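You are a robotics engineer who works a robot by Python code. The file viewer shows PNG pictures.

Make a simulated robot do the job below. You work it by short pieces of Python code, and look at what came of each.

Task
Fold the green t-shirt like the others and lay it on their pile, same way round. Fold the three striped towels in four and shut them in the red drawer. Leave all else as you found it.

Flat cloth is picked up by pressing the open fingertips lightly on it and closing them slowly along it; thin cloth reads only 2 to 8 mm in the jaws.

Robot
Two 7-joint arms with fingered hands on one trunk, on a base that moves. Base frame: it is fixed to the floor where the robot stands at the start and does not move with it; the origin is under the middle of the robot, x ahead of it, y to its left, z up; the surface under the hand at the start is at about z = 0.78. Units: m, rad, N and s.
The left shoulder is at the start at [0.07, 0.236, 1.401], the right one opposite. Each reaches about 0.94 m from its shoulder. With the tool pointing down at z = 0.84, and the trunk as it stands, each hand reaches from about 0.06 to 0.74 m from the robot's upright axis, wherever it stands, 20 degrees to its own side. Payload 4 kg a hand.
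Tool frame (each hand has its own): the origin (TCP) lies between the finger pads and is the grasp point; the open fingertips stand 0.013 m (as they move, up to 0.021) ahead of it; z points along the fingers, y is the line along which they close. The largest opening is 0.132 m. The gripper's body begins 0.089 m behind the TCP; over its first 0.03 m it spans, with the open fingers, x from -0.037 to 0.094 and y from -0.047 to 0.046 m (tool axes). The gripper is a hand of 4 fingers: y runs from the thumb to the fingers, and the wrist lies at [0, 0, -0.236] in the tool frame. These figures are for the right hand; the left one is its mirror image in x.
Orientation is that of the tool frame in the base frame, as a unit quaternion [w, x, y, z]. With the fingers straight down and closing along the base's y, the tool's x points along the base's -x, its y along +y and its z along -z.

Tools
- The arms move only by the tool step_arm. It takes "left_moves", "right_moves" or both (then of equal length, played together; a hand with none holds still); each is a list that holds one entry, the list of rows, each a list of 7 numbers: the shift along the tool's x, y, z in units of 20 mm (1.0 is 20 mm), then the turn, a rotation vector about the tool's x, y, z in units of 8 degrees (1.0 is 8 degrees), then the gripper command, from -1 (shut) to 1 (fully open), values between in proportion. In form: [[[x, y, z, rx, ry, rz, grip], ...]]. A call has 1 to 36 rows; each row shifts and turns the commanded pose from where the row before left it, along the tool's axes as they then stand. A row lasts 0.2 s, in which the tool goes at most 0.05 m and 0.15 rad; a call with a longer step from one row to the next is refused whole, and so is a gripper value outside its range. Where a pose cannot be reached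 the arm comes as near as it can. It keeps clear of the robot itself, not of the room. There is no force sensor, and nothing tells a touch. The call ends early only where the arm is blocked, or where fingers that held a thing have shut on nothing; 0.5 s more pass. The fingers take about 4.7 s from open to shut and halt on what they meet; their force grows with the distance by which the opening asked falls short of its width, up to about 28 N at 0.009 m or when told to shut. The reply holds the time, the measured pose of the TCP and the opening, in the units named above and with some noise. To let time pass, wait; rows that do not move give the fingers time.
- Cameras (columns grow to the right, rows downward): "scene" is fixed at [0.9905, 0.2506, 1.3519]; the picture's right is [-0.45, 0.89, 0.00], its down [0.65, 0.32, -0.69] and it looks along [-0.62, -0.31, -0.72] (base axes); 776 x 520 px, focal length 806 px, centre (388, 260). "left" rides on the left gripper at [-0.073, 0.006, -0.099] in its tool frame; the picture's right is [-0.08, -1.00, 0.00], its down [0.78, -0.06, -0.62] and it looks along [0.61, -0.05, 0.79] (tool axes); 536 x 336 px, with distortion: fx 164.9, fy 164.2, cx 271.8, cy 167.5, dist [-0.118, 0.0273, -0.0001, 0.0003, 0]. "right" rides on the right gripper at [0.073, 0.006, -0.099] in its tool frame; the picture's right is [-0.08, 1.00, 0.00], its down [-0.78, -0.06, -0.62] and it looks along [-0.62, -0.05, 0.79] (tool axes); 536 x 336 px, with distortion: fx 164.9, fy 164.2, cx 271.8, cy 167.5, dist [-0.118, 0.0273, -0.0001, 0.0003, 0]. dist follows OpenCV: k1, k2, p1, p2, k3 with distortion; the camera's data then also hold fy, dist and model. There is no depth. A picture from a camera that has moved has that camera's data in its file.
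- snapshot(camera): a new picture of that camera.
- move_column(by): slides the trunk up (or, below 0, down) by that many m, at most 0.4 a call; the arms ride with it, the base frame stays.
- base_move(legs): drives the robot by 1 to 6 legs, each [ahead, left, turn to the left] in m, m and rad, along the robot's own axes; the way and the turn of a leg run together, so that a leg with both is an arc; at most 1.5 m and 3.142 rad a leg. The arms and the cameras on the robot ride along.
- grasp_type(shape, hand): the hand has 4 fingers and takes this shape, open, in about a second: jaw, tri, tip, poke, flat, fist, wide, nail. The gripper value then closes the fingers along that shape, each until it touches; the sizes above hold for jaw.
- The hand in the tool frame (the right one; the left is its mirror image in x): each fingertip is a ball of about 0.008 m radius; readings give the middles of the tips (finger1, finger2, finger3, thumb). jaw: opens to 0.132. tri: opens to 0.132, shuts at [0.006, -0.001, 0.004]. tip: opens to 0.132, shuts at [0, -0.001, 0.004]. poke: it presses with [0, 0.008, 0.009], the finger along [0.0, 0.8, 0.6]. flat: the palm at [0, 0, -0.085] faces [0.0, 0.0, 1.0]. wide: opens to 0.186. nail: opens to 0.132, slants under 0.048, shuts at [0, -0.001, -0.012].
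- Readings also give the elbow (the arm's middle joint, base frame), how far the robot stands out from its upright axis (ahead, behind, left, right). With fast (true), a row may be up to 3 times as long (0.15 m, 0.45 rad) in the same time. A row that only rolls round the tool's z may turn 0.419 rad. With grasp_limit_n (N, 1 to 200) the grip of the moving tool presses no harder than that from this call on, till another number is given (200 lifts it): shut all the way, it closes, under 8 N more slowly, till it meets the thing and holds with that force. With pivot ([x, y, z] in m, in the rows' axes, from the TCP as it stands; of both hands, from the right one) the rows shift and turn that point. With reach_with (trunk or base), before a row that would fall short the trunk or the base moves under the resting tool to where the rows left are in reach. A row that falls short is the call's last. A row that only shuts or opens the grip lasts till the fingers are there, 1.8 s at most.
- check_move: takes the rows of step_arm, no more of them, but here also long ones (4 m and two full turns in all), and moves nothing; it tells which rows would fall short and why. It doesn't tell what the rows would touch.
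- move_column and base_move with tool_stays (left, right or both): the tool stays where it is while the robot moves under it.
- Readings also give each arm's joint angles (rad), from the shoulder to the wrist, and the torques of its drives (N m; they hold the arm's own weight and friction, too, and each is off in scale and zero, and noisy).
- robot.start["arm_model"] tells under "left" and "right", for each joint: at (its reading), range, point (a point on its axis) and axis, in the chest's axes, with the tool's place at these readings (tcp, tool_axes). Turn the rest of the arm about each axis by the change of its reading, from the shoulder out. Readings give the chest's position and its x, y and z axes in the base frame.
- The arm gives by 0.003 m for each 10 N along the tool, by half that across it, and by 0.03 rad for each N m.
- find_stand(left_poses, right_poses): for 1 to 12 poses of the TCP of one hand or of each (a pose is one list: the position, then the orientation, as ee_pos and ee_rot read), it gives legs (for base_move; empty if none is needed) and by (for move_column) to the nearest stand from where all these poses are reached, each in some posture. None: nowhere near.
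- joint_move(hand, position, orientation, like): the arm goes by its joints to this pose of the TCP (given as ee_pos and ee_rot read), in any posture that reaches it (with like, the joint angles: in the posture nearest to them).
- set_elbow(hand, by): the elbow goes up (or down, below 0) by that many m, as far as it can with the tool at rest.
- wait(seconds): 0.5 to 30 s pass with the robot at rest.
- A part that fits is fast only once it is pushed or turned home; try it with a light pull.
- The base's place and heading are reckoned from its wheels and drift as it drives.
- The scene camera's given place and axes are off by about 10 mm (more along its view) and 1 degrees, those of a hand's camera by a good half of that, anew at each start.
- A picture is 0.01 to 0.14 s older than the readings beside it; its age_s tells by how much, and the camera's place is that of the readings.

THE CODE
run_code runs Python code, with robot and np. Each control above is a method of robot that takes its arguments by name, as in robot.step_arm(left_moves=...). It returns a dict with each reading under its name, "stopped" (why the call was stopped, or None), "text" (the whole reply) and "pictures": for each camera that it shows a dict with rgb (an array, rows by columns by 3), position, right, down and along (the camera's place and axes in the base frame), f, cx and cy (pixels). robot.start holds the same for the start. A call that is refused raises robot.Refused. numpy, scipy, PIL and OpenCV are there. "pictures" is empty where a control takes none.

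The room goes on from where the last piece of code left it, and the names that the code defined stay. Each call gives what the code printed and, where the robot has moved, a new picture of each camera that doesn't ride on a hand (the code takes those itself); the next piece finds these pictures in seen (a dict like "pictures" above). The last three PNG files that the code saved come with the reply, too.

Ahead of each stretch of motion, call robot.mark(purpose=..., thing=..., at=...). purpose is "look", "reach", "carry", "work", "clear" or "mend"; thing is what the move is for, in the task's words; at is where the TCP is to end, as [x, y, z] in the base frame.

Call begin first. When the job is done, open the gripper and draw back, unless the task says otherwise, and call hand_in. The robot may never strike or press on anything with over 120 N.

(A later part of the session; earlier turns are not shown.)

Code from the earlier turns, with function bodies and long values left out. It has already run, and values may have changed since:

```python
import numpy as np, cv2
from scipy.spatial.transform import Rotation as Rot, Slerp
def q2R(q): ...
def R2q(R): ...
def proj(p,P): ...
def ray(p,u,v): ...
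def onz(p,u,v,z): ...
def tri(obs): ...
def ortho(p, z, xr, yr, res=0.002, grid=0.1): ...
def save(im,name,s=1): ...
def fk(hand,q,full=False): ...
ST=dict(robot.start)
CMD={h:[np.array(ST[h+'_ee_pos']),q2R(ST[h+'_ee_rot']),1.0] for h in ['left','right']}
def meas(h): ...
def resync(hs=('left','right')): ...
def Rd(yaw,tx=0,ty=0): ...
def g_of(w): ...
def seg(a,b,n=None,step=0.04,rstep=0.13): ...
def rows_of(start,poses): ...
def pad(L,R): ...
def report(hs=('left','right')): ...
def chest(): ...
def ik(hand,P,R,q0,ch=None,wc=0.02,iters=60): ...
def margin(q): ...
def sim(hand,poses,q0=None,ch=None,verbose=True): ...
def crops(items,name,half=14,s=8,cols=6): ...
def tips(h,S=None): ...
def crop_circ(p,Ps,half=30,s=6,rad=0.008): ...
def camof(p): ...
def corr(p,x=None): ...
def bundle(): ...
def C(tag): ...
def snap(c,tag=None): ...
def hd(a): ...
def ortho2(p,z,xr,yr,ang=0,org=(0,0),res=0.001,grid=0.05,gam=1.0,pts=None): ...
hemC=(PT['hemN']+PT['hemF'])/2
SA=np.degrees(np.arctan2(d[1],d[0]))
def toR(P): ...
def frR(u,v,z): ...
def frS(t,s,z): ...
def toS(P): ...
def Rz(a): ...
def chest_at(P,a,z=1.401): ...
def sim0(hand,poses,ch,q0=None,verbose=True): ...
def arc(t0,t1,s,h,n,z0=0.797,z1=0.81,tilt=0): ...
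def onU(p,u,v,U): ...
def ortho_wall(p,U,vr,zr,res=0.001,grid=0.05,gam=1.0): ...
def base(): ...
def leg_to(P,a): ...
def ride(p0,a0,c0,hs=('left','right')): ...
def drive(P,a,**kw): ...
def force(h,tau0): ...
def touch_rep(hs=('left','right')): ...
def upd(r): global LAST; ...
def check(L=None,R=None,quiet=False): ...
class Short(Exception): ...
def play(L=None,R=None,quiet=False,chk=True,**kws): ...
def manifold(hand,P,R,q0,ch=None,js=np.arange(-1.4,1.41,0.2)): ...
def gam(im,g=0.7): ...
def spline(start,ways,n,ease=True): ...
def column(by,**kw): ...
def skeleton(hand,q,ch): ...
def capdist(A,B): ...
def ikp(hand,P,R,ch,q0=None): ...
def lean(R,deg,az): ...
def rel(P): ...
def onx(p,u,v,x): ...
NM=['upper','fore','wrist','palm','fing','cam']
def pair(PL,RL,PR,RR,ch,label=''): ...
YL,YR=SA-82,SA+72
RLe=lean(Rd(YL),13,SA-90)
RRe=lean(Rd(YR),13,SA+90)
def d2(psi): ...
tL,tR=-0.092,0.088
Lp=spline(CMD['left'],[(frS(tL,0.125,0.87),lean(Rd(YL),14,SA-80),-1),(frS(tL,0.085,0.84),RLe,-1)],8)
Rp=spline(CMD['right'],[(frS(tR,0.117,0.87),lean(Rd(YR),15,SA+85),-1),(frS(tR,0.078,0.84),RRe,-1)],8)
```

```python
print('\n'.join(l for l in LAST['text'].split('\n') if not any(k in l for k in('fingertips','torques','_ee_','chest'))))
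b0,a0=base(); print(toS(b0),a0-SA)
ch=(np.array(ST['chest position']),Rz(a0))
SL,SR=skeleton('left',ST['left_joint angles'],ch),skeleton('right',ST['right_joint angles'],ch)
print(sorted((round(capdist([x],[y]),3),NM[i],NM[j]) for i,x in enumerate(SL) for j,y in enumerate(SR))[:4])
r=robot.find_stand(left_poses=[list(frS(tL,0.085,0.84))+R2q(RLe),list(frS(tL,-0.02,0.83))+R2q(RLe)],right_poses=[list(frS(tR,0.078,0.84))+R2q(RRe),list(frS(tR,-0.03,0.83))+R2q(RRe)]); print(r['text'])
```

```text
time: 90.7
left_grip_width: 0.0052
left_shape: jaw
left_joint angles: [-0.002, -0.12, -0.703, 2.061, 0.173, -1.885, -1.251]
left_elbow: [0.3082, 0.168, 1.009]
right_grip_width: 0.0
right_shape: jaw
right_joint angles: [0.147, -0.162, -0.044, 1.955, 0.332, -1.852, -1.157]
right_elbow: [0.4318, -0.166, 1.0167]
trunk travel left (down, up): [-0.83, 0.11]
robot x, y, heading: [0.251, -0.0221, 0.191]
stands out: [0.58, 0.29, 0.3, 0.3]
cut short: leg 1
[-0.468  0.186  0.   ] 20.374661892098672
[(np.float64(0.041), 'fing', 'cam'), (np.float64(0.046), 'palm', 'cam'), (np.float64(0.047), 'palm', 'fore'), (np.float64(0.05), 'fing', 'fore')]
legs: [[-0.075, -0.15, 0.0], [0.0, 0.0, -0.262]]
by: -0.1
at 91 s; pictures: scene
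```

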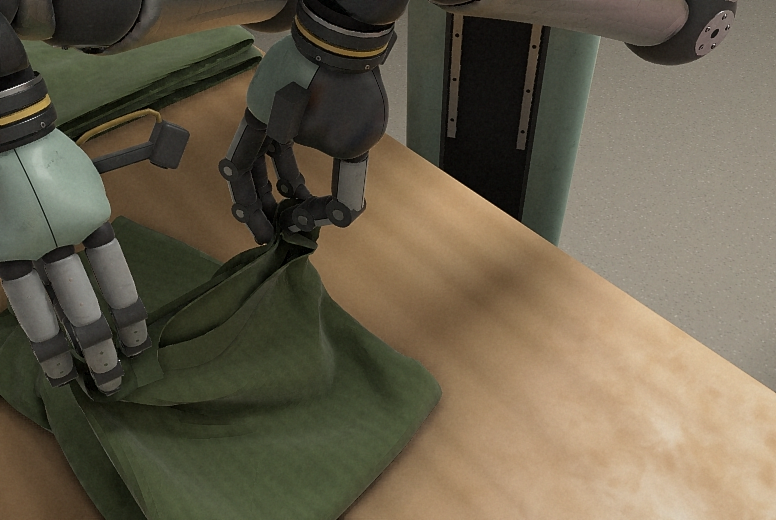

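```python
def emul(start,P,a,n=12):
    b0,a0=base(); out=[]
    for t in np.arange(1,n+1)/n:
        b=b0+(np.array([P[0],P[1],0])-b0)*t; aa=a0+(a-a0)*t; M=Rz(a0-aa)
        out.append((M@(start[0]-b)+b0,M@start[1],start[2]))
    return out
def in_future(poses,P,a):
    b0,a0=base(); b=np.array([P[0],P[1],0]); M=Rz(a0-a)
    return [(M@(p-b)+b0,M@R,g) for p,R,g in poses]
PB,aB=frS(-0.49,0.075,0),SA+5
check(emul(CMD['left'],PB,aB),emul(CMD['right'],PB,aB))
print('--- right lean changed')
R1=seg(CMD['right'],(frS(tR-0.004,0.20,0.925),lean(Rd(YR),18,SA+10),-1),n=3)
L1=seg(CMD['left'],(frS(tL+0.004,0.215,0.925),lean(Rd(YL),17,SA-60),-1),n=3)
L2=spline(L1[-1],[(frS(tL,0.125,0.87),lean(Rd(YL),14,SA-80),-1),(frS(tL,0.085,0.84),RLe,-1),(frS(tL,-0.02,0.83),RLe,-1)],12)
R2=spline(R1[-1],[(frS(tR,0.117,0.87),lean(Rd(YR),12,SA+65),-1),(frS(tR,0.078,0.84),RRe,-1),(frS(tR,-0.03,0.83),RRe,-1)],12)
check(L1+emul(L1[-1],PB,aB)+in_future(L2,PB,aB),R1+emul(R1[-1],PB,aB)+in_future(R2,PB,aB))
```

```text
right hand would fall short: row 8, 10, 11, 12 (row 8: the arm would meet the robot's body; short by 0.011 m and 0.017 rad; another posture of the arm reaches the last pose; with reach_with the robot looks for a place from which the rows are in reach)
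--- right lean changed
left hand would fall short: row 22, 23, 25, 26, 27 (row 22: the arm would meet the other arm; short by 0.02 m and 0.017 rad; another posture of the arm reaches the last pose; with reach_with the robot looks for a place from which the rows are in reach)
right hand would fall short: row 18, 19, 20, 21, 22, 25 (row 18: the arm would meet the robot's body; short by 0.014 m and 0.035 rad; another posture of the arm reaches the last pose; with reach_with the robot looks for a place from which the rows are in reach)
at 91 s; pictures: scene
```

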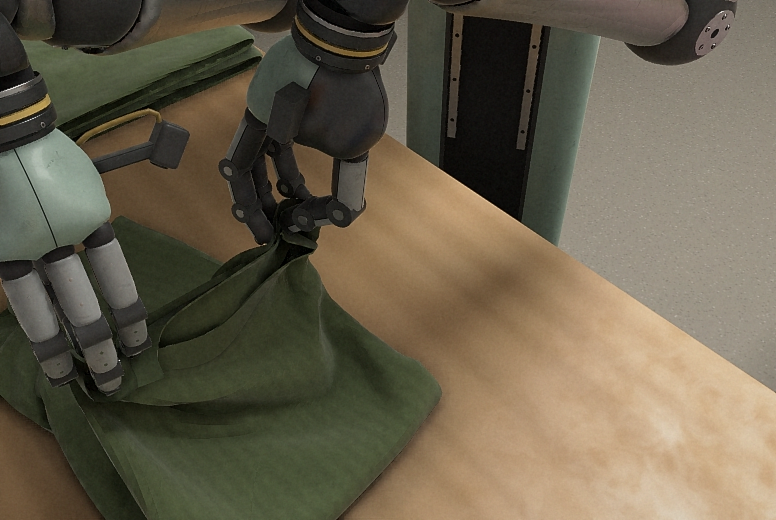

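```python
def scan(hand,P,R,ch,other=None):
    for q in ikp(hand,P,R,ch):
        e=fk(hand,q,True)[2][3]
        print(np.round(q,2),'elbow',np.round(e,3),'' if other is None else round(capdist(skeleton(hand,q,ch),other),3))
ch=(np.array(ST['chest position']),Rz(base()[1]))
print('now'); scan('right',*CMD['right'][:2],ch,skeleton('left',ST['left_joint angles'],ch))
B=chest_at(PB,aB,1.35)
for s_ in (0.085,-0.02):
    ql=min(ikp('left',frS(tL,s_,0.84),RLe,B),key=lambda q:abs(q[4])); print('left',np.round(ql,2),np.round(fk('left',ql,True)[2][3],3))
    for ln in (0,10):
        print('end',s_,ln); scan('right',frS(tR,s_-0.007,0.84),lean(Rd(YR),ln,SA+90),B,skeleton('left',ql,B))
```

```text
now
[ 0.17 -0.35  0.21  1.94 -0.26 -1.84 -0.85] elbow [ 0.151 -0.123 -0.318] 0.041
[ 0.15 -0.27  0.09  1.94  0.   -1.84 -0.99] elbow [ 0.147 -0.147 -0.327] 0.041
[ 0.15 -0.19 -0.01  1.94  0.26 -1.84 -1.12] elbow [ 0.149 -0.171 -0.332] 0.041
[ 0.17 -0.1  -0.12  1.93  0.52 -1.86 -1.26] elbow [ 0.155 -0.196 -0.334] 0.041
[ 0.2  -0.02 -0.23  1.91  0.78 -1.89 -1.39] elbow [ 0.166 -0.223 -0.333] 0.041
[ 0.25  0.07 -0.34  1.88  1.04 -1.93 -1.52] elbow [ 0.181 -0.251 -0.328] 0.039
[ 0.32  0.17 -0.48  1.84  1.3  -2.   -1.63] elbow [ 0.202 -0.282 -0.317] 0.037
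left [-0.09 -0.2  -0.41  1.83  0.   -1.76 -1.13] [ 0.066  0.154 -0.339]
end 0.085 0
[ 0.6  -0.19 -0.05  0.99 -1.3  -1.7   0.28] elbow [ 0.285 -0.17  -0.262] 0.043
[ 0.53 -0.2  -0.07  1.1  -1.04 -1.72  0.03] elbow [ 0.266 -0.166 -0.276] 0.043
[ 0.48 -0.19 -0.12  1.17 -0.78 -1.73 -0.2 ] elbow [ 0.252 -0.167 -0.286] 0.043
[ 0.45 -0.18 -0.19  1.23 -0.52 -1.73 -0.41] elbow [ 0.242 -0.169 -0.292] 0.043
[ 0.43 -0.17 -0.25  1.26 -0.26 -1.72 -0.61] elbow [ 0.237 -0.171 -0.296] 0.038
[ 0.43 -0.15 -0.32  1.27  0.   -1.72 -0.81] elbow [ 0.235 -0.173 -0.297] 0.026
[ 0.44 -0.15 -0.39  1.26  0.26 -1.72 -1.01] elbow [ 0.238 -0.173 -0.296] 0.014
[ 0.46 -0.15 -0.45  1.23  0.52 -1.73 -1.22] elbow [ 0.243 -0.171 -0.292] 0.002
[ 0.49 -0.16 -0.5   1.17  0.78 -1.73 -1.43] elbow [ 0.252 -0.167 -0.286] -0.008
[ 0.54 -0.18 -0.54  1.09  1.04 -1.72 -1.65] elbow [ 0.263 -0.158 -0.276] -0.017
[ 0.59 -0.23 -0.53  0.98  1.3  -1.7  -1.91] elbow [ 0.275 -0.142 -0.262] -0.024
end 0.085 10
[ 0.53 -0.21  0.13  1.08 -1.3  -1.65  0.13] elbow [ 0.266 -0.166 -0.276] 0.045
[ 0.47 -0.24  0.12  1.18 -1.04 -1.68 -0.13] elbow [ 0.247 -0.157 -0.286] 0.045
[ 0.42 -0.25  0.07  1.25 -0.78 -1.68 -0.36] elbow [ 0.233 -0.154 -0.294] 0.045
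[ 0.39 -0.24  0.01  1.3  -0.52 -1.68 -0.57] elbow [ 0.223 -0.153 -0.299] 0.045
[ 0.37 -0.24 -0.06  1.33 -0.26 -1.68 -0.78] elbow [ 0.217 -0.153 -0.302] 0.045
[ 0.36 -0.23 -0.12  1.33  0.   -1.68 -0.98] elbow [ 0.215 -0.154 -0.303] 0.04
[ 0.37 -0.22 -0.18  1.33  0.26 -1.68 -1.18] elbow [ 0.218 -0.154 -0.302] 0.028
[ 0.39 -0.22 -0.24  1.3   0.52 -1.68 -1.38] elbow [ 0.223 -0.153 -0.299] 0.017
[ 0.43 -0.22 -0.28  1.25  0.78 -1.68 -1.6 ] elbow [ 0.233 -0.15  -0.293] 0.007
[ 0.47 -0.24 -0.31  1.18  1.04 -1.68 -1.82] elbow [ 0.245 -0.144 -0.284] -0.002
[ 0.53 -0.28 -0.29  1.08  1.3  -1.65 -2.08] elbow [ 0.26  -0.133 -0.27 ] -0.008
left [ 0.02 -0.26 -0.62  1.63  0.   -1.68 -0.89] [ 0.098  0.129 -0.33 ]
end -0.02 0
[ 0.48 -0.19  0.26  1.21 -1.3  -1.87 -0.03] elbow [ 0.252 -0.179 -0.288] 0.017
[ 0.43 -0.16  0.17  1.29 -1.04 -1.83 -0.24] elbow [ 0.237 -0.185 -0.299] 0.019
[ 0.39 -0.14  0.09  1.36 -0.78 -1.8  -0.44] elbow [ 0.225 -0.192 -0.307] 0.017
[ 0.36 -0.11  0.01  1.4  -0.52 -1.79 -0.63] elbow [ 0.216 -0.198 -0.312] 0.013
[ 0.34 -0.08 -0.08  1.42 -0.26 -1.78 -0.82] elbow [ 0.211 -0.205 -0.315] 0.008
[ 0.34 -0.06 -0.16  1.43  0.   -1.78 -1.  ] elbow [ 0.21  -0.212 -0.316] -0.001
[ 0.35 -0.03 -0.24  1.42  0.26 -1.78 -1.19] elbow [ 0.213 -0.218 -0.315] -0.009
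[ 0.37 -0.01 -0.32  1.4   0.52 -1.79 -1.38] elbow [ 0.22  -0.223 -0.312] -0.017
[ 0.41  0.01 -0.4   1.36  0.78 -1.8  -1.57] elbow [ 0.231 -0.226 -0.306] -0.023
[ 0.46  0.02 -0.48  1.29  1.04 -1.83 -1.77] elbow [ 0.244 -0.228 -0.299] -0.027
[ 0.52  0.03 -0.56  1.21  1.3  -1.87 -1.97] elbow [ 0.261 -0.228 -0.288] -0.029
end -0.02 10
[ 0.48 -0.25  0.49  1.25 -1.3  -1.84 -0.21] elbow [ 0.249 -0.164 -0.287] 0.021
[ 0.42 -0.24  0.4   1.33 -1.04 -1.8  -0.41] elbow [ 0.233 -0.165 -0.297] 0.023
[ 0.38 -0.23  0.31  1.39 -0.78 -1.78 -0.61] elbow [ 0.219 -0.168 -0.305] 0.021
[ 0.34 -0.21  0.23  1.43 -0.52 -1.76 -0.81] elbow [ 0.21  -0.171 -0.31 ] 0.018
[ 0.32 -0.19  0.15  1.45 -0.26 -1.76 -1.  ] elbow [ 0.204 -0.176 -0.314] 0.012
[ 0.31 -0.16  0.06  1.46  0.   -1.75 -1.18] elbow [ 0.202 -0.182 -0.316] 0.006
[ 0.32 -0.14 -0.02  1.45  0.26 -1.76 -1.37] elbow [ 0.204 -0.188 -0.316] -0.0
[ 0.34 -0.11 -0.09  1.43  0.52 -1.76 -1.56] elbow [ 0.209 -0.194 -0.314] -0.008
[ 0.37 -0.09 -0.17  1.39  0.78 -1.78 -1.75] elbow [ 0.219 -0.2   -0.31 ] -0.013
[ 0.41 -0.07 -0.24  1.33  1.04 -1.8  -1.95] elbow [ 0.232 -0.205 -0.304] -0.018
[ 0.46 -0.05 -0.31  1.25  1.3  -1.84 -2.15] elbow [ 0.248 -0.21  -0.295] -0.019
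at 91 s; pictures: none, as the robot has not moved
```

```python
def chk(L,R):
    L,R=pad(L,R); kw={}
    if L: kw['left_moves']=[rows_of(CMD['left'],L)]
    if R: kw['right_moves']=[rows_of(CMD['right'],R)]
    r=robot.check_move(**kw)
    return [(k[:5],str(v)[:90]) for k,v in r.items() if 'fall short' in k]
R1=seg(CMD['right'],(frS(tR-0.004,0.20,0.92),lean(Rd(YR),14,SA+5),-1),n=3)
L1=seg(CMD['left'],(frS(tL+0.004,0.215,0.92),lean(Rd(YL),15,SA-50),-1),n=3)
for (tb,sb,hb) in[(-0.50,0.05,5),(-0.51,0.03,10),(-0.49,0.06,0)]:
  for ll,rl in[(10,0),(6,0),(14,0),(10,4)]:
    PB,aB=frS(tb,sb,0),SA+hb
    RLe=lean(Rd(YL),ll,SA-90); RRe=lean(Rd(YR),rl,SA+90)
    L2=spline(L1[-1],[(frS(tL,0.125,0.87),RLe,-1),(frS(tL,0.08,0.835),RLe,-1)],6)
    R2=spline(R1[-1],[(frS(tR,0.115,0.87),RRe,-1),(frS(tR,0.07,0.835),RRe,-1)],6)
    R2+=spline(R2[-1],[(frS(tR,-0.03,0.83),RRe,-1),(frS(tR-0.03,-0.14,0.9),lean(RRe,10,SA),-1)],8)
    L2+=[L2[-1]]*4+spline(L2[-1],[(frS(tL,-0.02,0.83),RLe,-1)],4)
    print(tb,sb,hb,ll,rl,toR(PB),chk(L1+emul(L1[-1],PB,aB,8)+in_future(L2,PB,aB),R1+emul(R1[-1],PB,aB,8)+in_future(R2,PB,aB)))
```

```text
-0.5 0.05 5 10 0 [ 0.238 -0.071  0.   ] [('left ', "row 24, 25 (row 24: the arm would meet the robot's body; short by 0.02 m and 0.0 rad; anot"), ('right', "row 11, 12, 13, 14 (row 11: the arm would meet the robot's body; short by 0.02 m and 0.017")]
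-0.5 0.05 5 6 0 [ 0.238 -0.071  0.   ] [('left ', "row 24, 25 (row 24: the arm would meet the robot's body; short by 0.018 m and 0.0 rad; the"), ('right', "row 11, 12, 13, 14 (row 11: the arm would meet the robot's body; short by 0.02 m and 0.017")]
-0.5 0.05 5 14 0 [ 0.238 -0.071  0.   ] [('left ', "row 23, 24, 25 (row 23: the arm would meet the robot's body; short by 0.01 m and 0.0 rad; "), ('right', "row 11, 12, 13, 14 (row 11: the arm would meet the robot's body; short by 0.02 m and 0.017")]
-0.5 0.05 5 10 4 [ 0.238 -0.071  0.   ] [('left ', 'row 15, 25 (row 15: the arm would meet the other arm; short by 0.023 m and 0.035 rad; anot'), ('right', "row 11, 12, 13, 14, 15 (row 11: the arm would meet the robot's body; short by 0.02 m and 0")]
-0.51 0.03 10 10 0 [ 0.232 -0.092  0.   ] [('left ', "row 23, 24, 25 (row 23: the arm would meet the robot's body; short by 0.02 m and 0.0 rad; ")]
-0.51 0.03 10 6 0 [ 0.232 -0.092  0.   ] [('left ', "row 23, 24, 25 (row 23: the arm would meet the robot's body; short by 0.019 m and 0.0 rad;")]
-0.51 0.03 10 14 0 [ 0.232 -0.092  0.   ] [('left ', "row 22, 23, 24, 25 (row 22: the arm would meet the robot's body; short by 0.006 m and 0.0 ")]
-0.51 0.03 10 10 4 [ 0.232 -0.092  0.   ] [('left ', "row 23, 24, 25 (row 23: the arm would meet the robot's body; short by 0.02 m and 0.0 rad; ")]
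-0.49 0.06 0 10 0 [ 0.246 -0.059  0.   ] [('left ', "row 25 (row 25: the arm would meet the robot's body; short by 0.019 m and 0.0 rad; another"), ('right', "row 10, 11 (row 10: the arm would meet the robot's body; short by 0.017 m and 0.017 rad; a")]
-0.49 0.06 0 6 0 [ 0.246 -0.059  0.   ] [('right', "row 10, 11 (row 10: the arm would meet the robot's body; short by 0.017 m and 0.017 rad; a")]
-0.49 0.06 0 14 0 [ 0.246 -0.059  0.   ] [('left ', "row 25 (row 25: the arm would meet the robot's body; short by 0.02 m and 0.0 rad; another "), ('right', "row 10, 11 (row 10: the arm would meet the robot's body; short by 0.017 m and 0.017 rad; a")]
-0.49 0.06 0 10 4 [ 0.246 -0.059  0.   ] [('left ', "row 25 (row 25: the arm would meet the robot's body; short by 0.019 m and 0.0 rad; another"), ('right', "row 10, 11 (row 10: the arm would meet the robot's body; short by 0.017 m and 0.017 rad; a")]
at 91 s; pictures: scene
```

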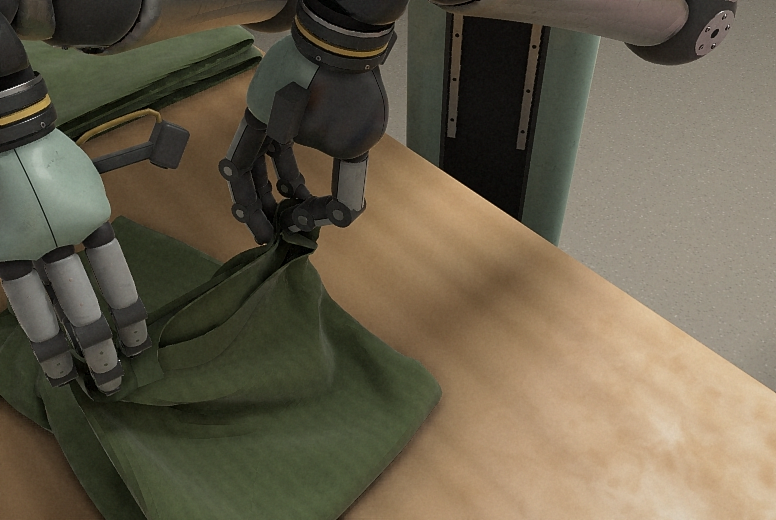

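```python
play(L1,R1)
drive(frS(-0.505,0.03,0),SA+8,tool_stays='both'); resync(); print(LAST.get('cut short'))
RLe=lean(Rd(YL),7,SA-90); RRe=Rd(YR)
L2=spline(CMD['left'],[(frS(tL,0.125,0.87),RLe,-1),(frS(tL,0.085,0.838),RLe,-1)],7)
R2=spline(CMD['right'],[(frS(tR,0.115,0.87),RRe,-1),(frS(tR,0.075,0.838),RRe,-1)],7)
try: play(L2,R2)
except Short: pass
save(gam(np.hstack([snap('left')['rgb'],snap('right')['rgb']])),'a.png',1.6)
save(ortho2(snap('scene'),0.80,(-0.35,0.2),(-0.2,0.7),SA,hemC,gam=0.7),'c.png')
```

```text
left [ 0.6317 -0.0589  0.9197] err mm [ 1.  -3.1 -0.3] rot err deg [-0.  -0.2 -0.2] w 0.0052 q [ 0.02 -0.12 -0.8   1.96  0.17 -1.82 -1.15]
right [ 0.7968 -0.1002  0.9196] err mm [-1.1 -1.4 -0.4] rot err deg [-0.1  0.2 -0.2] w 0.0 q [ 0.16  0.18 -0.36  1.95  0.27 -1.85 -0.79]
base [ 0.238 -0.063  0.   ] 0.11 wanted [ 0.237 -0.091  0.   ] -1.43
left [ 0.6328 -0.0583  0.9199] err mm [ 2.1 -2.5 -0.1] rot err deg [-0.1 -0.1 -0.1] w 0.0052 q [-0.07 -0.1  -0.28  2.13  0.22 -1.9  -1.54]
right [ 0.7983 -0.0991  0.9196] err mm [ 0.4 -0.3 -0.4] rot err deg [-0.   0.2 -0.1] w 0.0 q [ 0.51 -0.15 -0.65  1.4   0.2  -1.71 -0.62]
leg 1
left [ 0.6066 -0.1849  0.8395] err mm [ 1.2 -1.5  1.5] rot err deg [-0.2 -0.3  0.1] w 0.0051 q [ 0.04 -0.11 -0.63  1.75  0.2  -1.79 -1.17]
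right [ 0.7794 -0.2224  0.8373] err mm [-1.9  0.4 -0.7] rot err deg [0.3 0.3 0. ] w 0.0 q [ 0.4  -0.12 -0.29  1.32  0.09 -1.74 -0.86]
at 99 s; pictures: scene, a.png, c.png
```

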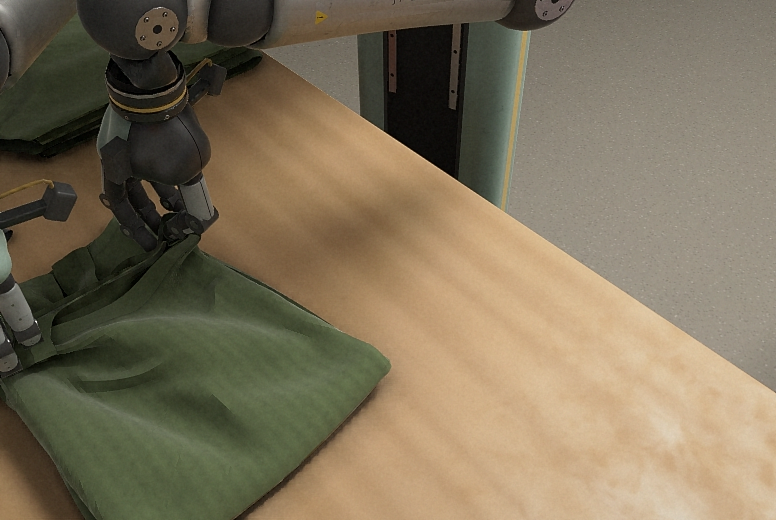

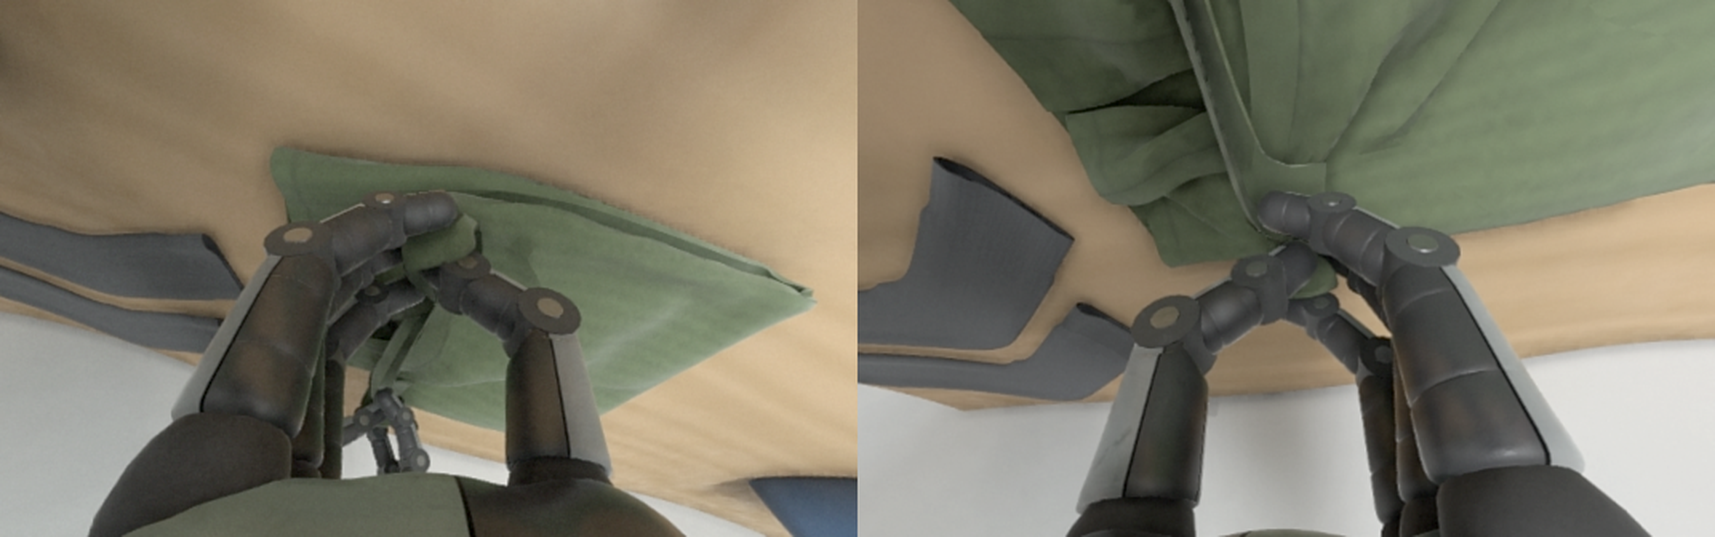

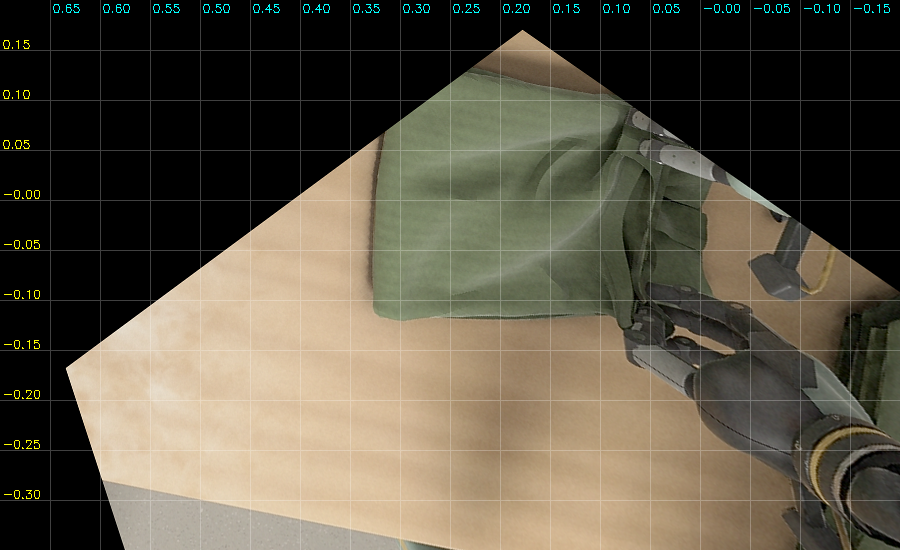

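```python
gh=g_of(0.045)
RLe=Rd(YL,-7); RRe=Rd(YR,3)
L2=seg(CMD['left'],(frS(tL-0.003,0.066,0.822),RLe,-1),n=3); R2=seg(CMD['right'],(frS(tR+0.004,0.056,0.822),RRe,-1),n=3)
R2+=seg(R2[-1],(frS(tR+0.002,0.038,0.823),RRe,gh),n=4); L2+=seg(L2[-1],(frS(tL-0.003,0.05,0.823),RLe,gh),n=4)
R2+=spline(R2[-1],[(frS(tR+0.002,-0.055,0.818),RRe,gh),(frS(tR-0.02,-0.16,0.90),lean(Rd(SA+40),10,SA),gh)],12)
for send in(-0.05,-0.03,-0.01,0.01):
    L3=L2+[L2[-1]]*4+spline(L2[-1],[(frS(tL-0.003,send,0.819),Rd(YL,-5),gh)],6)
    print(send,chk(L3,R2))
```

```text
-0.05 [('left ', "row 12, 13, 14, 15, 16, 17 (row 12: the arm would meet the robot's body; short by 0.009 m ")]
-0.03 [('left ', "row 12, 13, 14, 15, 16, 17 (row 12: the arm would meet the robot's body; short by 0.007 m ")]
-0.01 [('left ', "row 12, 13, 14, 15, 16, 17 (row 12: the arm would meet the robot's body; short by 0.004 m ")]
0.01 [('left ', "row 13, 14, 15, 16, 17 (row 13: the arm would meet the robot's body; short by 0.006 m and ")]
at 104 s; pictures: scene
```

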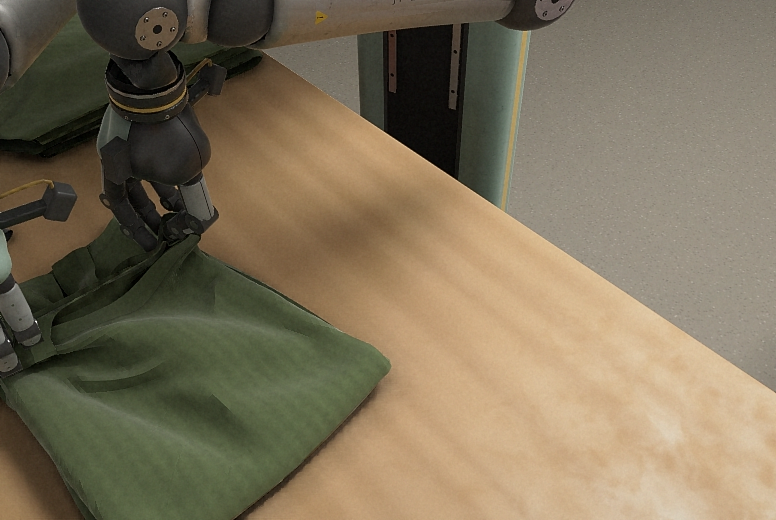

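```python
robot.mark(purpose='clear',thing='green t-shirt, collar end laid flat',at=[float(v) for v in frS(0.02,-0.2,0.9)])
L2=seg(CMD['left'],(frS(tL-0.003,0.066,0.822),RLe,-1),n=3); R2=seg(CMD['right'],(frS(tR+0.004,0.056,0.822),RRe,-1),n=3)
R2+=seg(R2[-1],(frS(tR+0.002,0.038,0.823),RRe,gh),n=4); L2+=seg(L2[-1],(frS(tL-0.003,0.052,0.823),RLe,gh),n=4)
R2+=spline(R2[-1],[(frS(tR+0.002,-0.055,0.818),RRe,gh),(frS(0.05,-0.14,0.885),lean(Rd(SA+45),6,SA),gh),(frS(0.0,-0.21,0.90),lean(Rd(SA-10),10,SA),gh)],18)
play(L2,R2)
save(gam(np.hstack([snap('left')['rgb'],snap('right')['rgb']])),'a.png',1.6)
save(ortho2(snap('scene'),0.80,(-0.35,0.2),(-0.2,0.7),SA,hemC,gam=0.7),'c.png')
```

```text
Traceback (most recent call last):
  File "code58", line 6, in <module>
    play(L2,R2)
    ~~~~^^^^^^^
  File "code20", line 23, in play
    r=robot.step_arm(**kw); upd(r)
Refused: row 18 steps farther than a row can; nothing moved
at 104 s; pictures: scene
```

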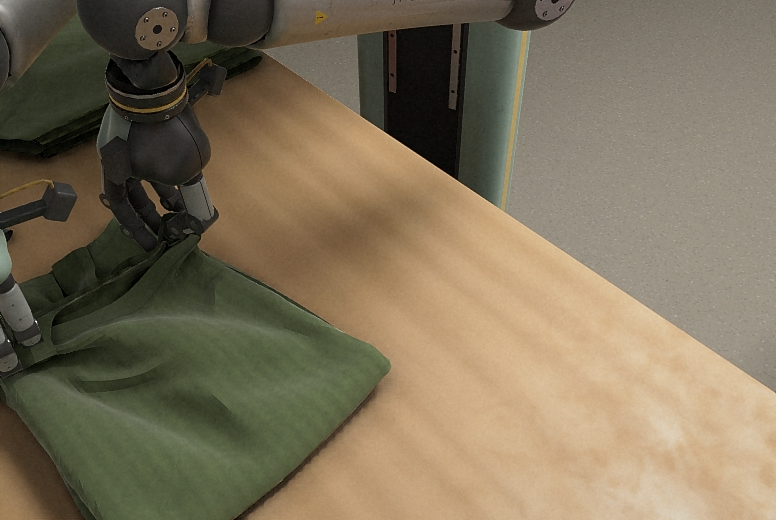

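```python
def fit(L,R):
    L,R=pad(L,R); out={'left':[],'right':[]}; prev={h:tuple(CMD[h]) for h in out}; X={'left':L,'right':R}
    for i in range(len(L or R)):
        k=1
        for h in out:
            if X[h]:
                a,b=prev[h],X[h][i]
                k=max(k,int(np.ceil(max(np.linalg.norm(np.array(b[0])-a[0])/0.049,np.linalg.norm(Rot.from_matrix(a[1].T@b[1]).as_rotvec())/0.148))))
        for h in out:
            if X[h]: out[h]+=seg(prev[h],X[h][i],n=k); prev[h]=X[h][i]
    return out['left'] or None,out['right'] or None
_play=play
def play(L=None,R=None,**kw):
    L,R=fit(L,R); return _play(L,R,**kw)
R2=R2[:7]+spline(R2[6],[(frS(tR+0.002,-0.055,0.818),RRe,gh),(frS(0.05,-0.14,0.885),lean(Rd(SA+45),6,SA),gh),(frS(0.0,-0.21,0.90),lean(Rd(SA-10),10,SA),gh)],20)
play(L2,R2)
save(gam(np.hstack([snap('left')['rgb'],snap('right')['rgb']])),'a.png',1.6)
save(ortho2(snap('scene'),0.80,(-0.35,0.2),(-0.2,0.7),SA,hemC,gam=0.7),'c.png')
```

```text
left [ 0.5964 -0.2167  0.8229] err mm [-0.6 -1.2 -0.1] rot err deg [0.3 0.1 0.2] w 0.0443 q [ 0.06 -0.13 -0.7   1.67  0.21 -1.73 -1.1 ]
right [ 0.6476 -0.4901  0.8991] err mm [-0.2 -0.6 -0.9] rot err deg [0.3 0.1 0.2] w 0.0445 q [-0.07  0.16  0.1   2.08  0.52 -1.88 -0.21]
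at 116 s; pictures: scene, a.png, c.png
```

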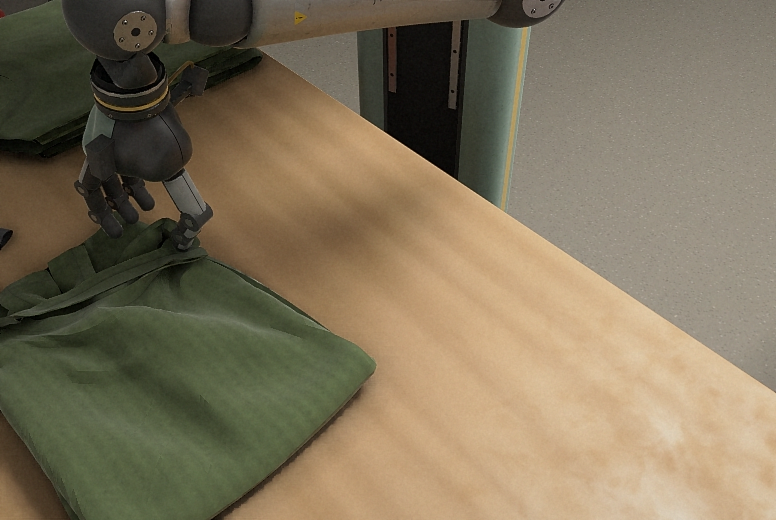

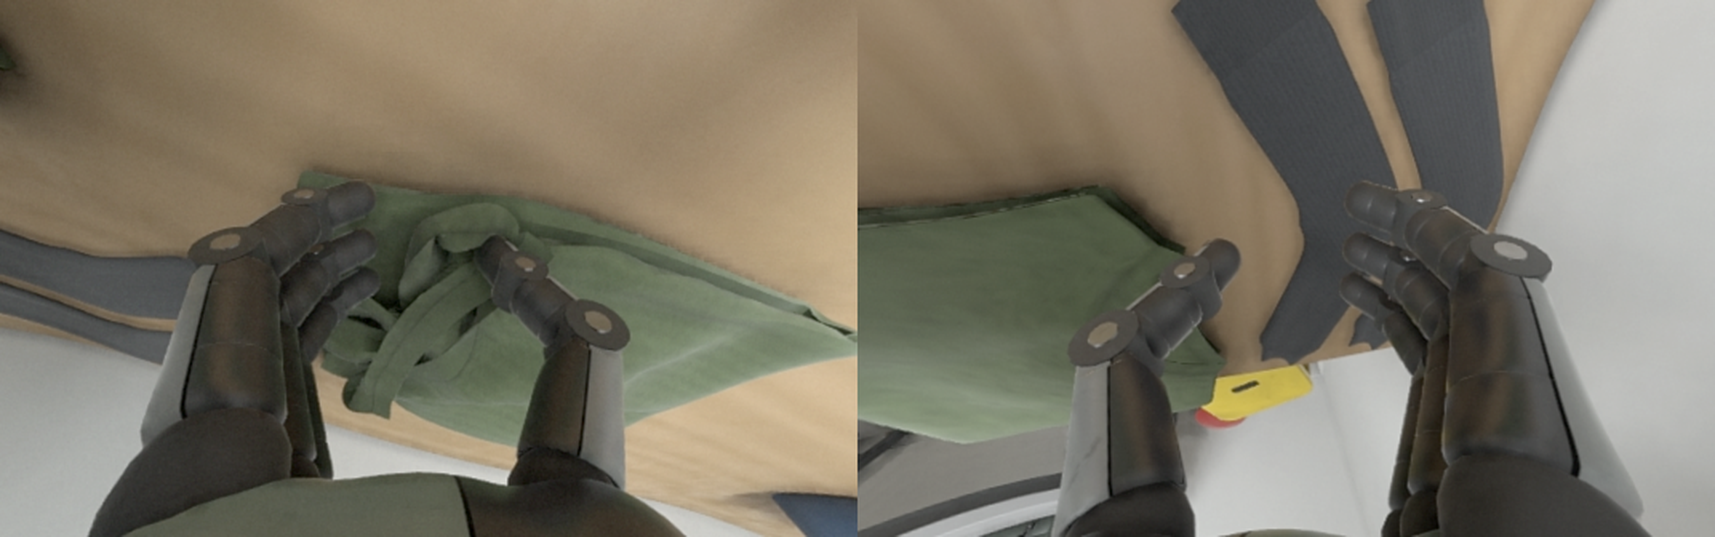

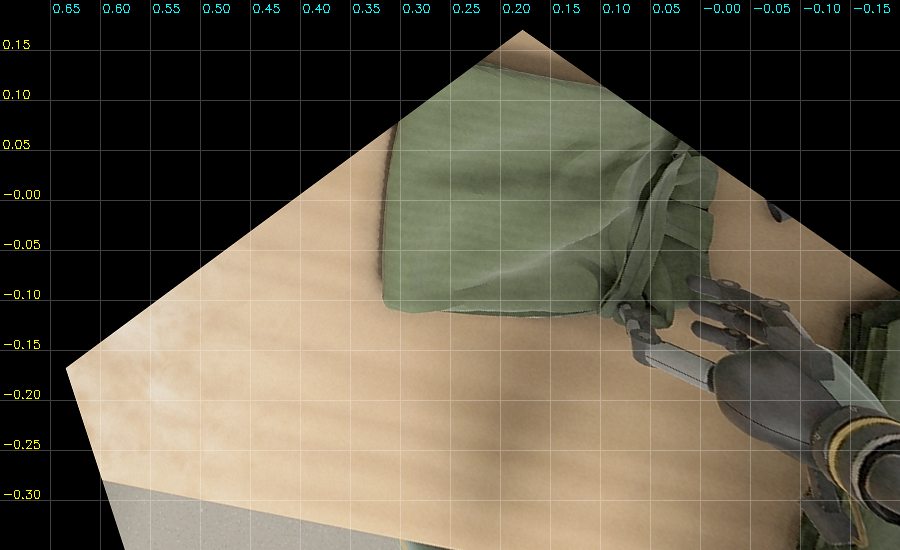

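```python
PB,aB=frS(-0.46,0.13,0),SA-20
L2=spline(CMD['left'],[(frS(tL+0.002,-0.05,0.819),Rd(YL,-6),gh),(frS(-0.06,-0.05,0.89),Rd(YL),gh)],12)
res=chk(emul(CMD['left'],PB,aB,10)+in_future(L2,PB,aB),emul(CMD['right'],PB,aB,10)); print(res,toR(PB))
if not res:
    drive(PB,aB,tool_stays='both'); resync(); print(LAST.get('cut short'))
    robot.mark(purpose='work',thing='green t-shirt, smooth the collar edge',at=[float(v) for v in frS(tL,-0.05,0.82)])
    L2=spline(CMD['left'],[(frS(tL+0.002,-0.05,0.819),Rd(YL,-6),gh),(frS(-0.06,-0.045,0.89),Rd(YL),gh)],12)
    play(L=L2)
    save(gam(np.hstack([snap('left')['rgb'],snap('right')['rgb']])),'a.png',1.6)
    save(ortho2(snap('scene'),0.80,(-0.25,0.2),(-0.15,0.45),SA,hemC,res=0.0006,gam=0.7),'c.png')
```

```text
[] [0.261 0.015 0.   ]
base [0.265 0.015 0.   ] -29.22 wanted [0.261 0.015 0.   ] -29.43
left [ 0.596  -0.2171  0.8228] err mm [-1.  -1.6 -0.2] rot err deg [ 0.   0.1 -0.4] w 0.0442 q [-0.13  0.1  -0.61  1.98  0.42 -1.72 -0.88]
right [ 0.6467 -0.4896  0.8994] err mm [-1.1 -0.1 -0.6] rot err deg [ 0.3 -0.1 -0.2] w 0.0445 q [ 0.21  0.01 -0.22  1.79  0.34 -1.83 -0.26]
None
left [ 0.6159 -0.3172  0.8897] err mm [ 0.2 -0.3 -0.3] rot err deg [-0.2 -0.1  0.1] w 0.0443 q [ 0.25 -0.04 -0.78  1.74  0.38 -1.98 -0.66]
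at 128 s; pictures: scene, a.png, c.png
```

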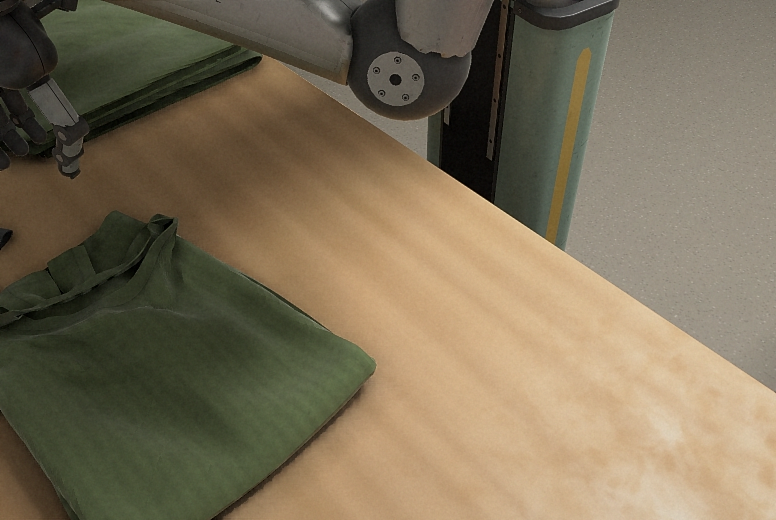

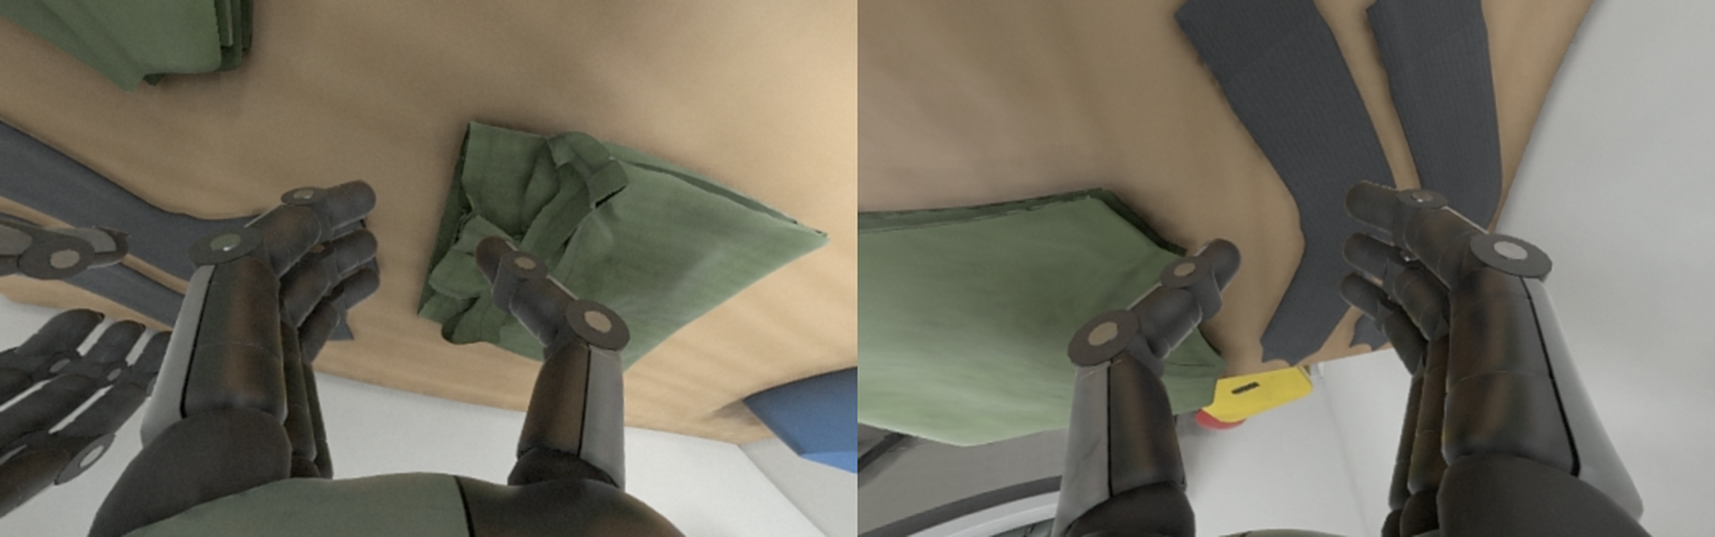

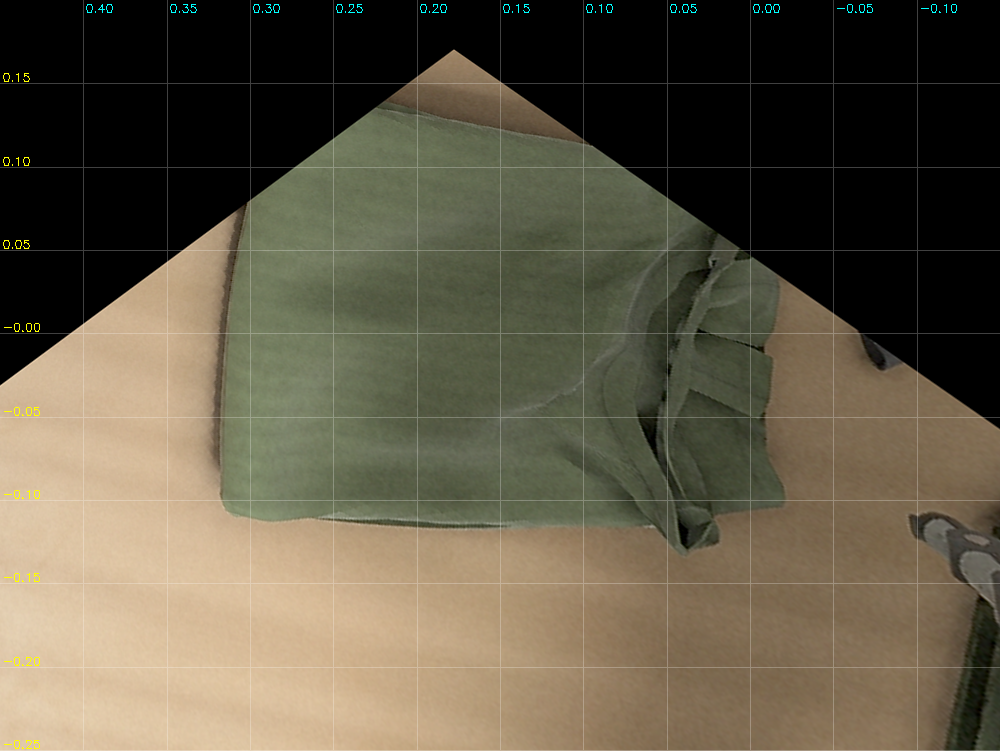

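```python
ps=snap('scene','scene5'); pl=snap('left','left5')
save(gam(ps['rgb'][190:380,0:260],0.55),'a.png',5)
save(gam(pl['rgb'][60:240,240:440],0.6),'b.png',6)
```

```text
at 128 s; pictures: a.png, b.png
```

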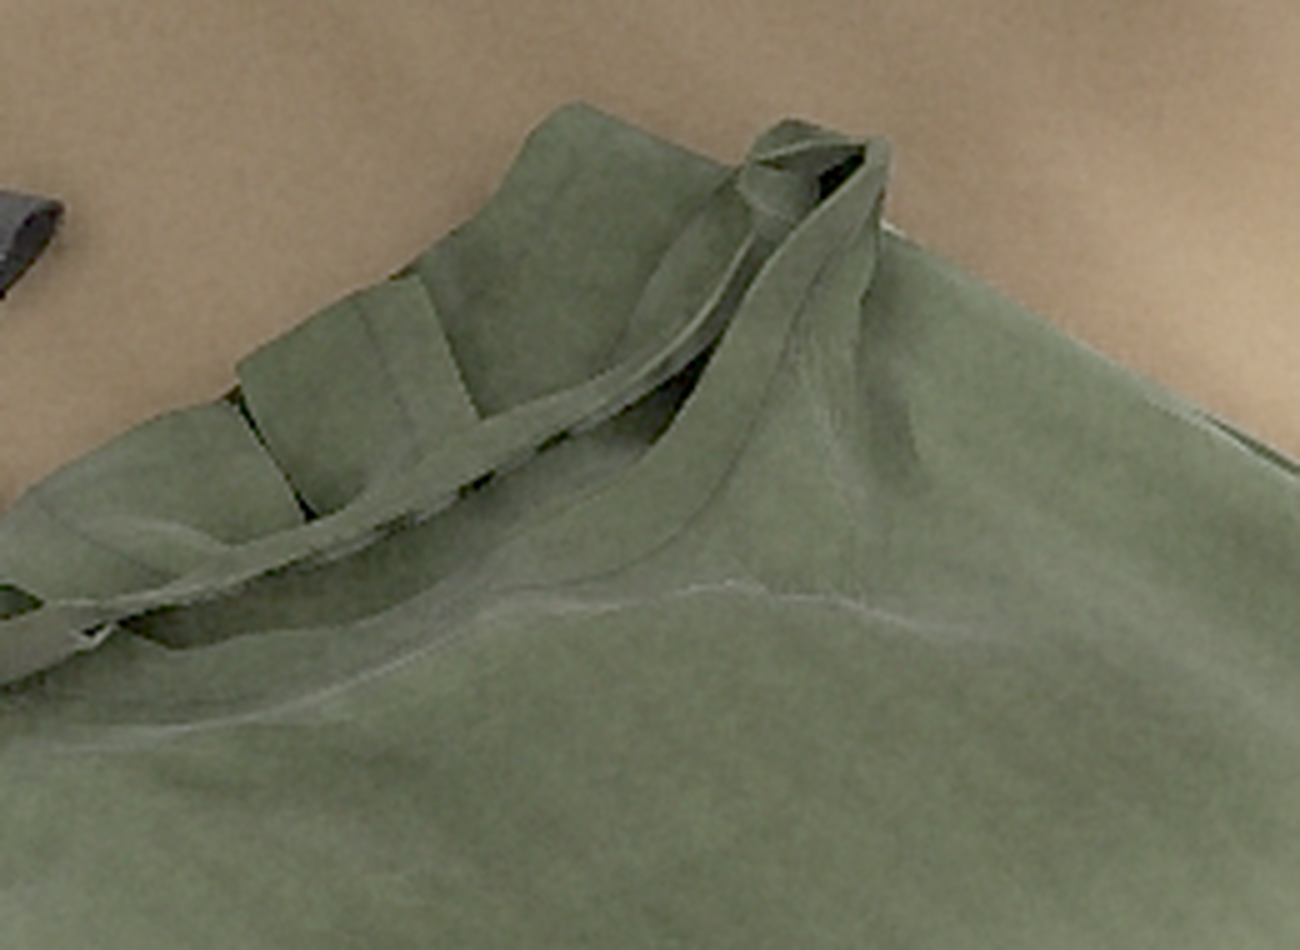

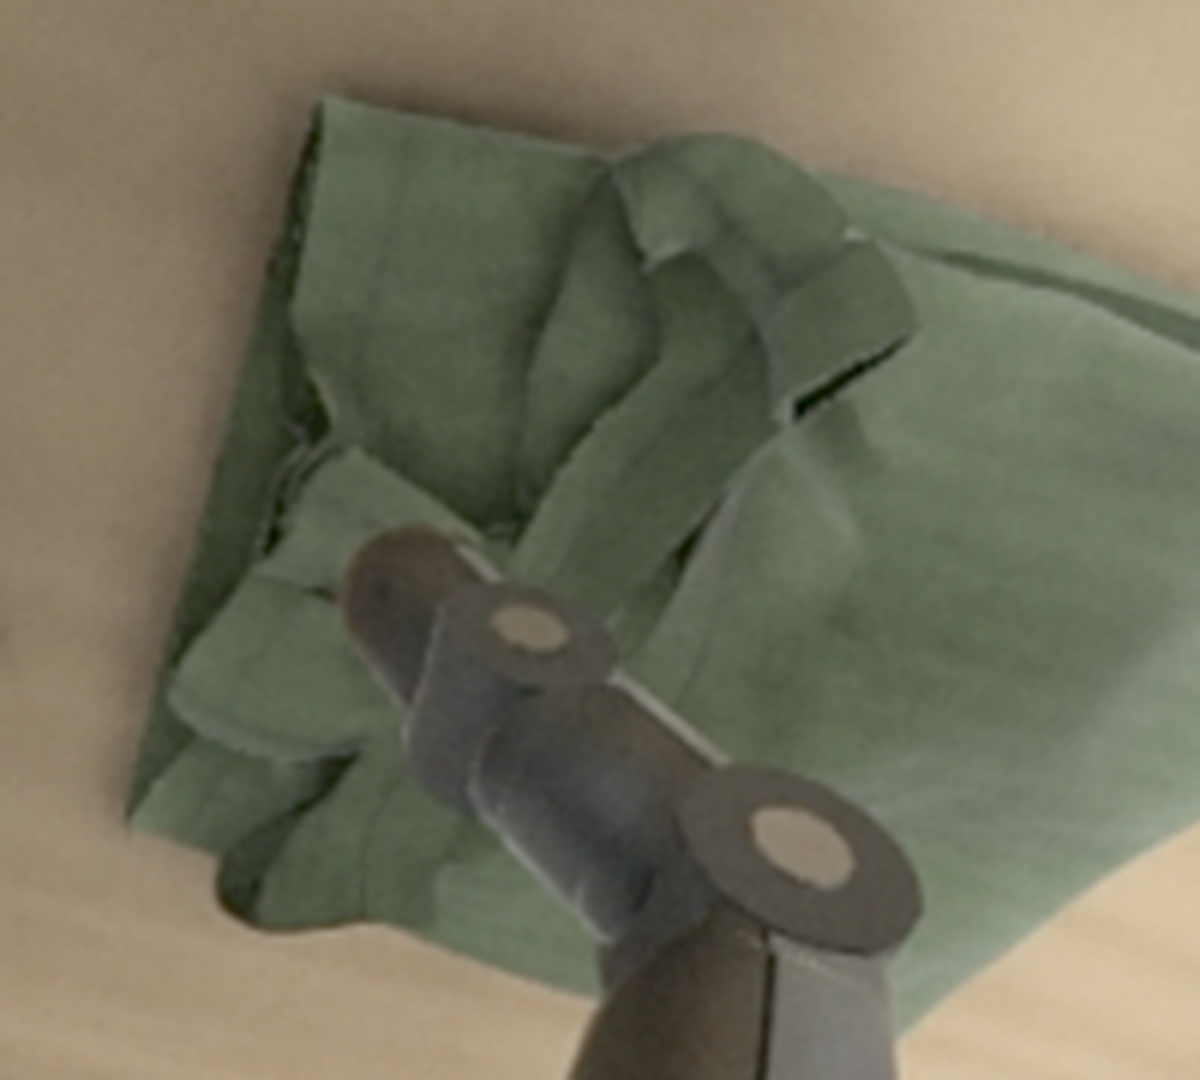

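```python
def ride_pose(pose,P,a):
    b0,a0=base(); M=Rz(a-a0); return (M@(pose[0]-b0)+np.array([P[0],P[1],0]),M@pose[1],pose[2])
g7=g_of(0.065)
for (tb,sb,hb) in[(-0.46,0.30,-10),(-0.46,0.31,-15),(-0.48,0.31,-5)]:
  for psL,psR in[(-100,-55),(-100,-40)]:
    PB,aB=frS(tb,sb,0),SA+hb
    l0,r0=ride_pose(CMD['left'],PB,aB),ride_pose(CMD['right'],PB,aB)
    cL=np.array([0.095,0.268]); cR=np.array([-0.075,0.292])
    Lp=spline(l0,[(frS(*cL,0.85),Rd(SA+psL,-12),g7)],8); Lp+=[Lp[-1]]*6+seg(Lp[-1],(frS(*cL,0.803),Rd(SA+psL,-14),g7),n=3)+seg((frS(*cL,0.803),Rd(SA+psL,-14),g7),(frS(*(cL+0.02*d2(psL)),0.80),Rd(SA+psL,-20),-1),n=3)
    Rp=spline(r0,[(frS(-0.08,0.17,0.88),Rd(SA+psR,-12),g7),(frS(*cR,0.85),Rd(SA+psR,-12),g7)],14); Rp+=seg(Rp[-1],(frS(*cR,0.803),Rd(SA+psR,-14),g7),n=3)+seg((frS(*cR,0.803),Rd(SA+psR,-14),g7),(frS(*(cR+0.02*d2(psR)),0.80),Rd(SA+psR,-20),-1),n=3)
    print(tb,sb,hb,psL,psR,toR(PB),chk(in_future(Lp,PB,aB),in_future(Rp,PB,aB)))
```

```text
-0.46 0.3 -10 -100 -55 [0.228 0.182 0.   ] [('left ', "row 15 (row 15: the arm would meet the robot's body; short by 0.009 m and 0.0 rad; another"), ('right', 'row 12, 13, 14, 15 (row 12: the arm would meet the other arm; short by 0.01 m and 0.0 rad;')]
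-0.46 0.3 -10 -100 -40 [0.228 0.182 0.   ] [('left ', "row 15, 16 (row 15: the arm would meet the robot's body; short by 0.015 m and 0.017 rad; a"), ('right', 'row 13, 14, 15 (row 13: the arm would meet the other arm; short by 0.024 m and 0.0 rad; th')]
-0.46 0.31 -15 -100 -55 [0.226 0.192 0.   ] [('left ', "row 15 (row 15: the arm would meet the robot's body; short by 0.009 m and 0.0 rad; another"), ('right', 'row 13, 14, 15 (row 13: the arm would meet the other arm; short by 0.025 m and 0.0 rad; th')]
-0.46 0.31 -15 -100 -40 [0.226 0.192 0.   ] [('left ', "row 15 (row 15: the arm would meet the robot's body; short by 0.009 m and 0.0 rad; another"), ('right', 'row 13, 14, 15 (row 13: the arm would meet the other arm; short by 0.017 m and 0.0 rad; th')]
-0.48 0.31 -5 -100 -55 [0.206 0.188 0.   ] [('left ', "row 6, 7, 15, 16, 17 (row 6: the arm would meet the robot's body; short by 0.021 m and 0.0"), ('right', 'row 11, 12, 13, 14, 15 (row 11: the arm would meet the other arm; short by 0.015 m and 0.0')]
-0.48 0.31 -5 -100 -40 [0.206 0.188 0.   ] [('left ', "row 6, 7, 15, 16, 17, 18, 19, 20 (row 6: the arm would meet the robot's body; short by 0.0"), ('right', 'row 11, 12, 13, 14, 15 (row 11: the arm would meet the other arm; short by 0.006 m and 0.0')]
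at 128 s; pictures: scene
```

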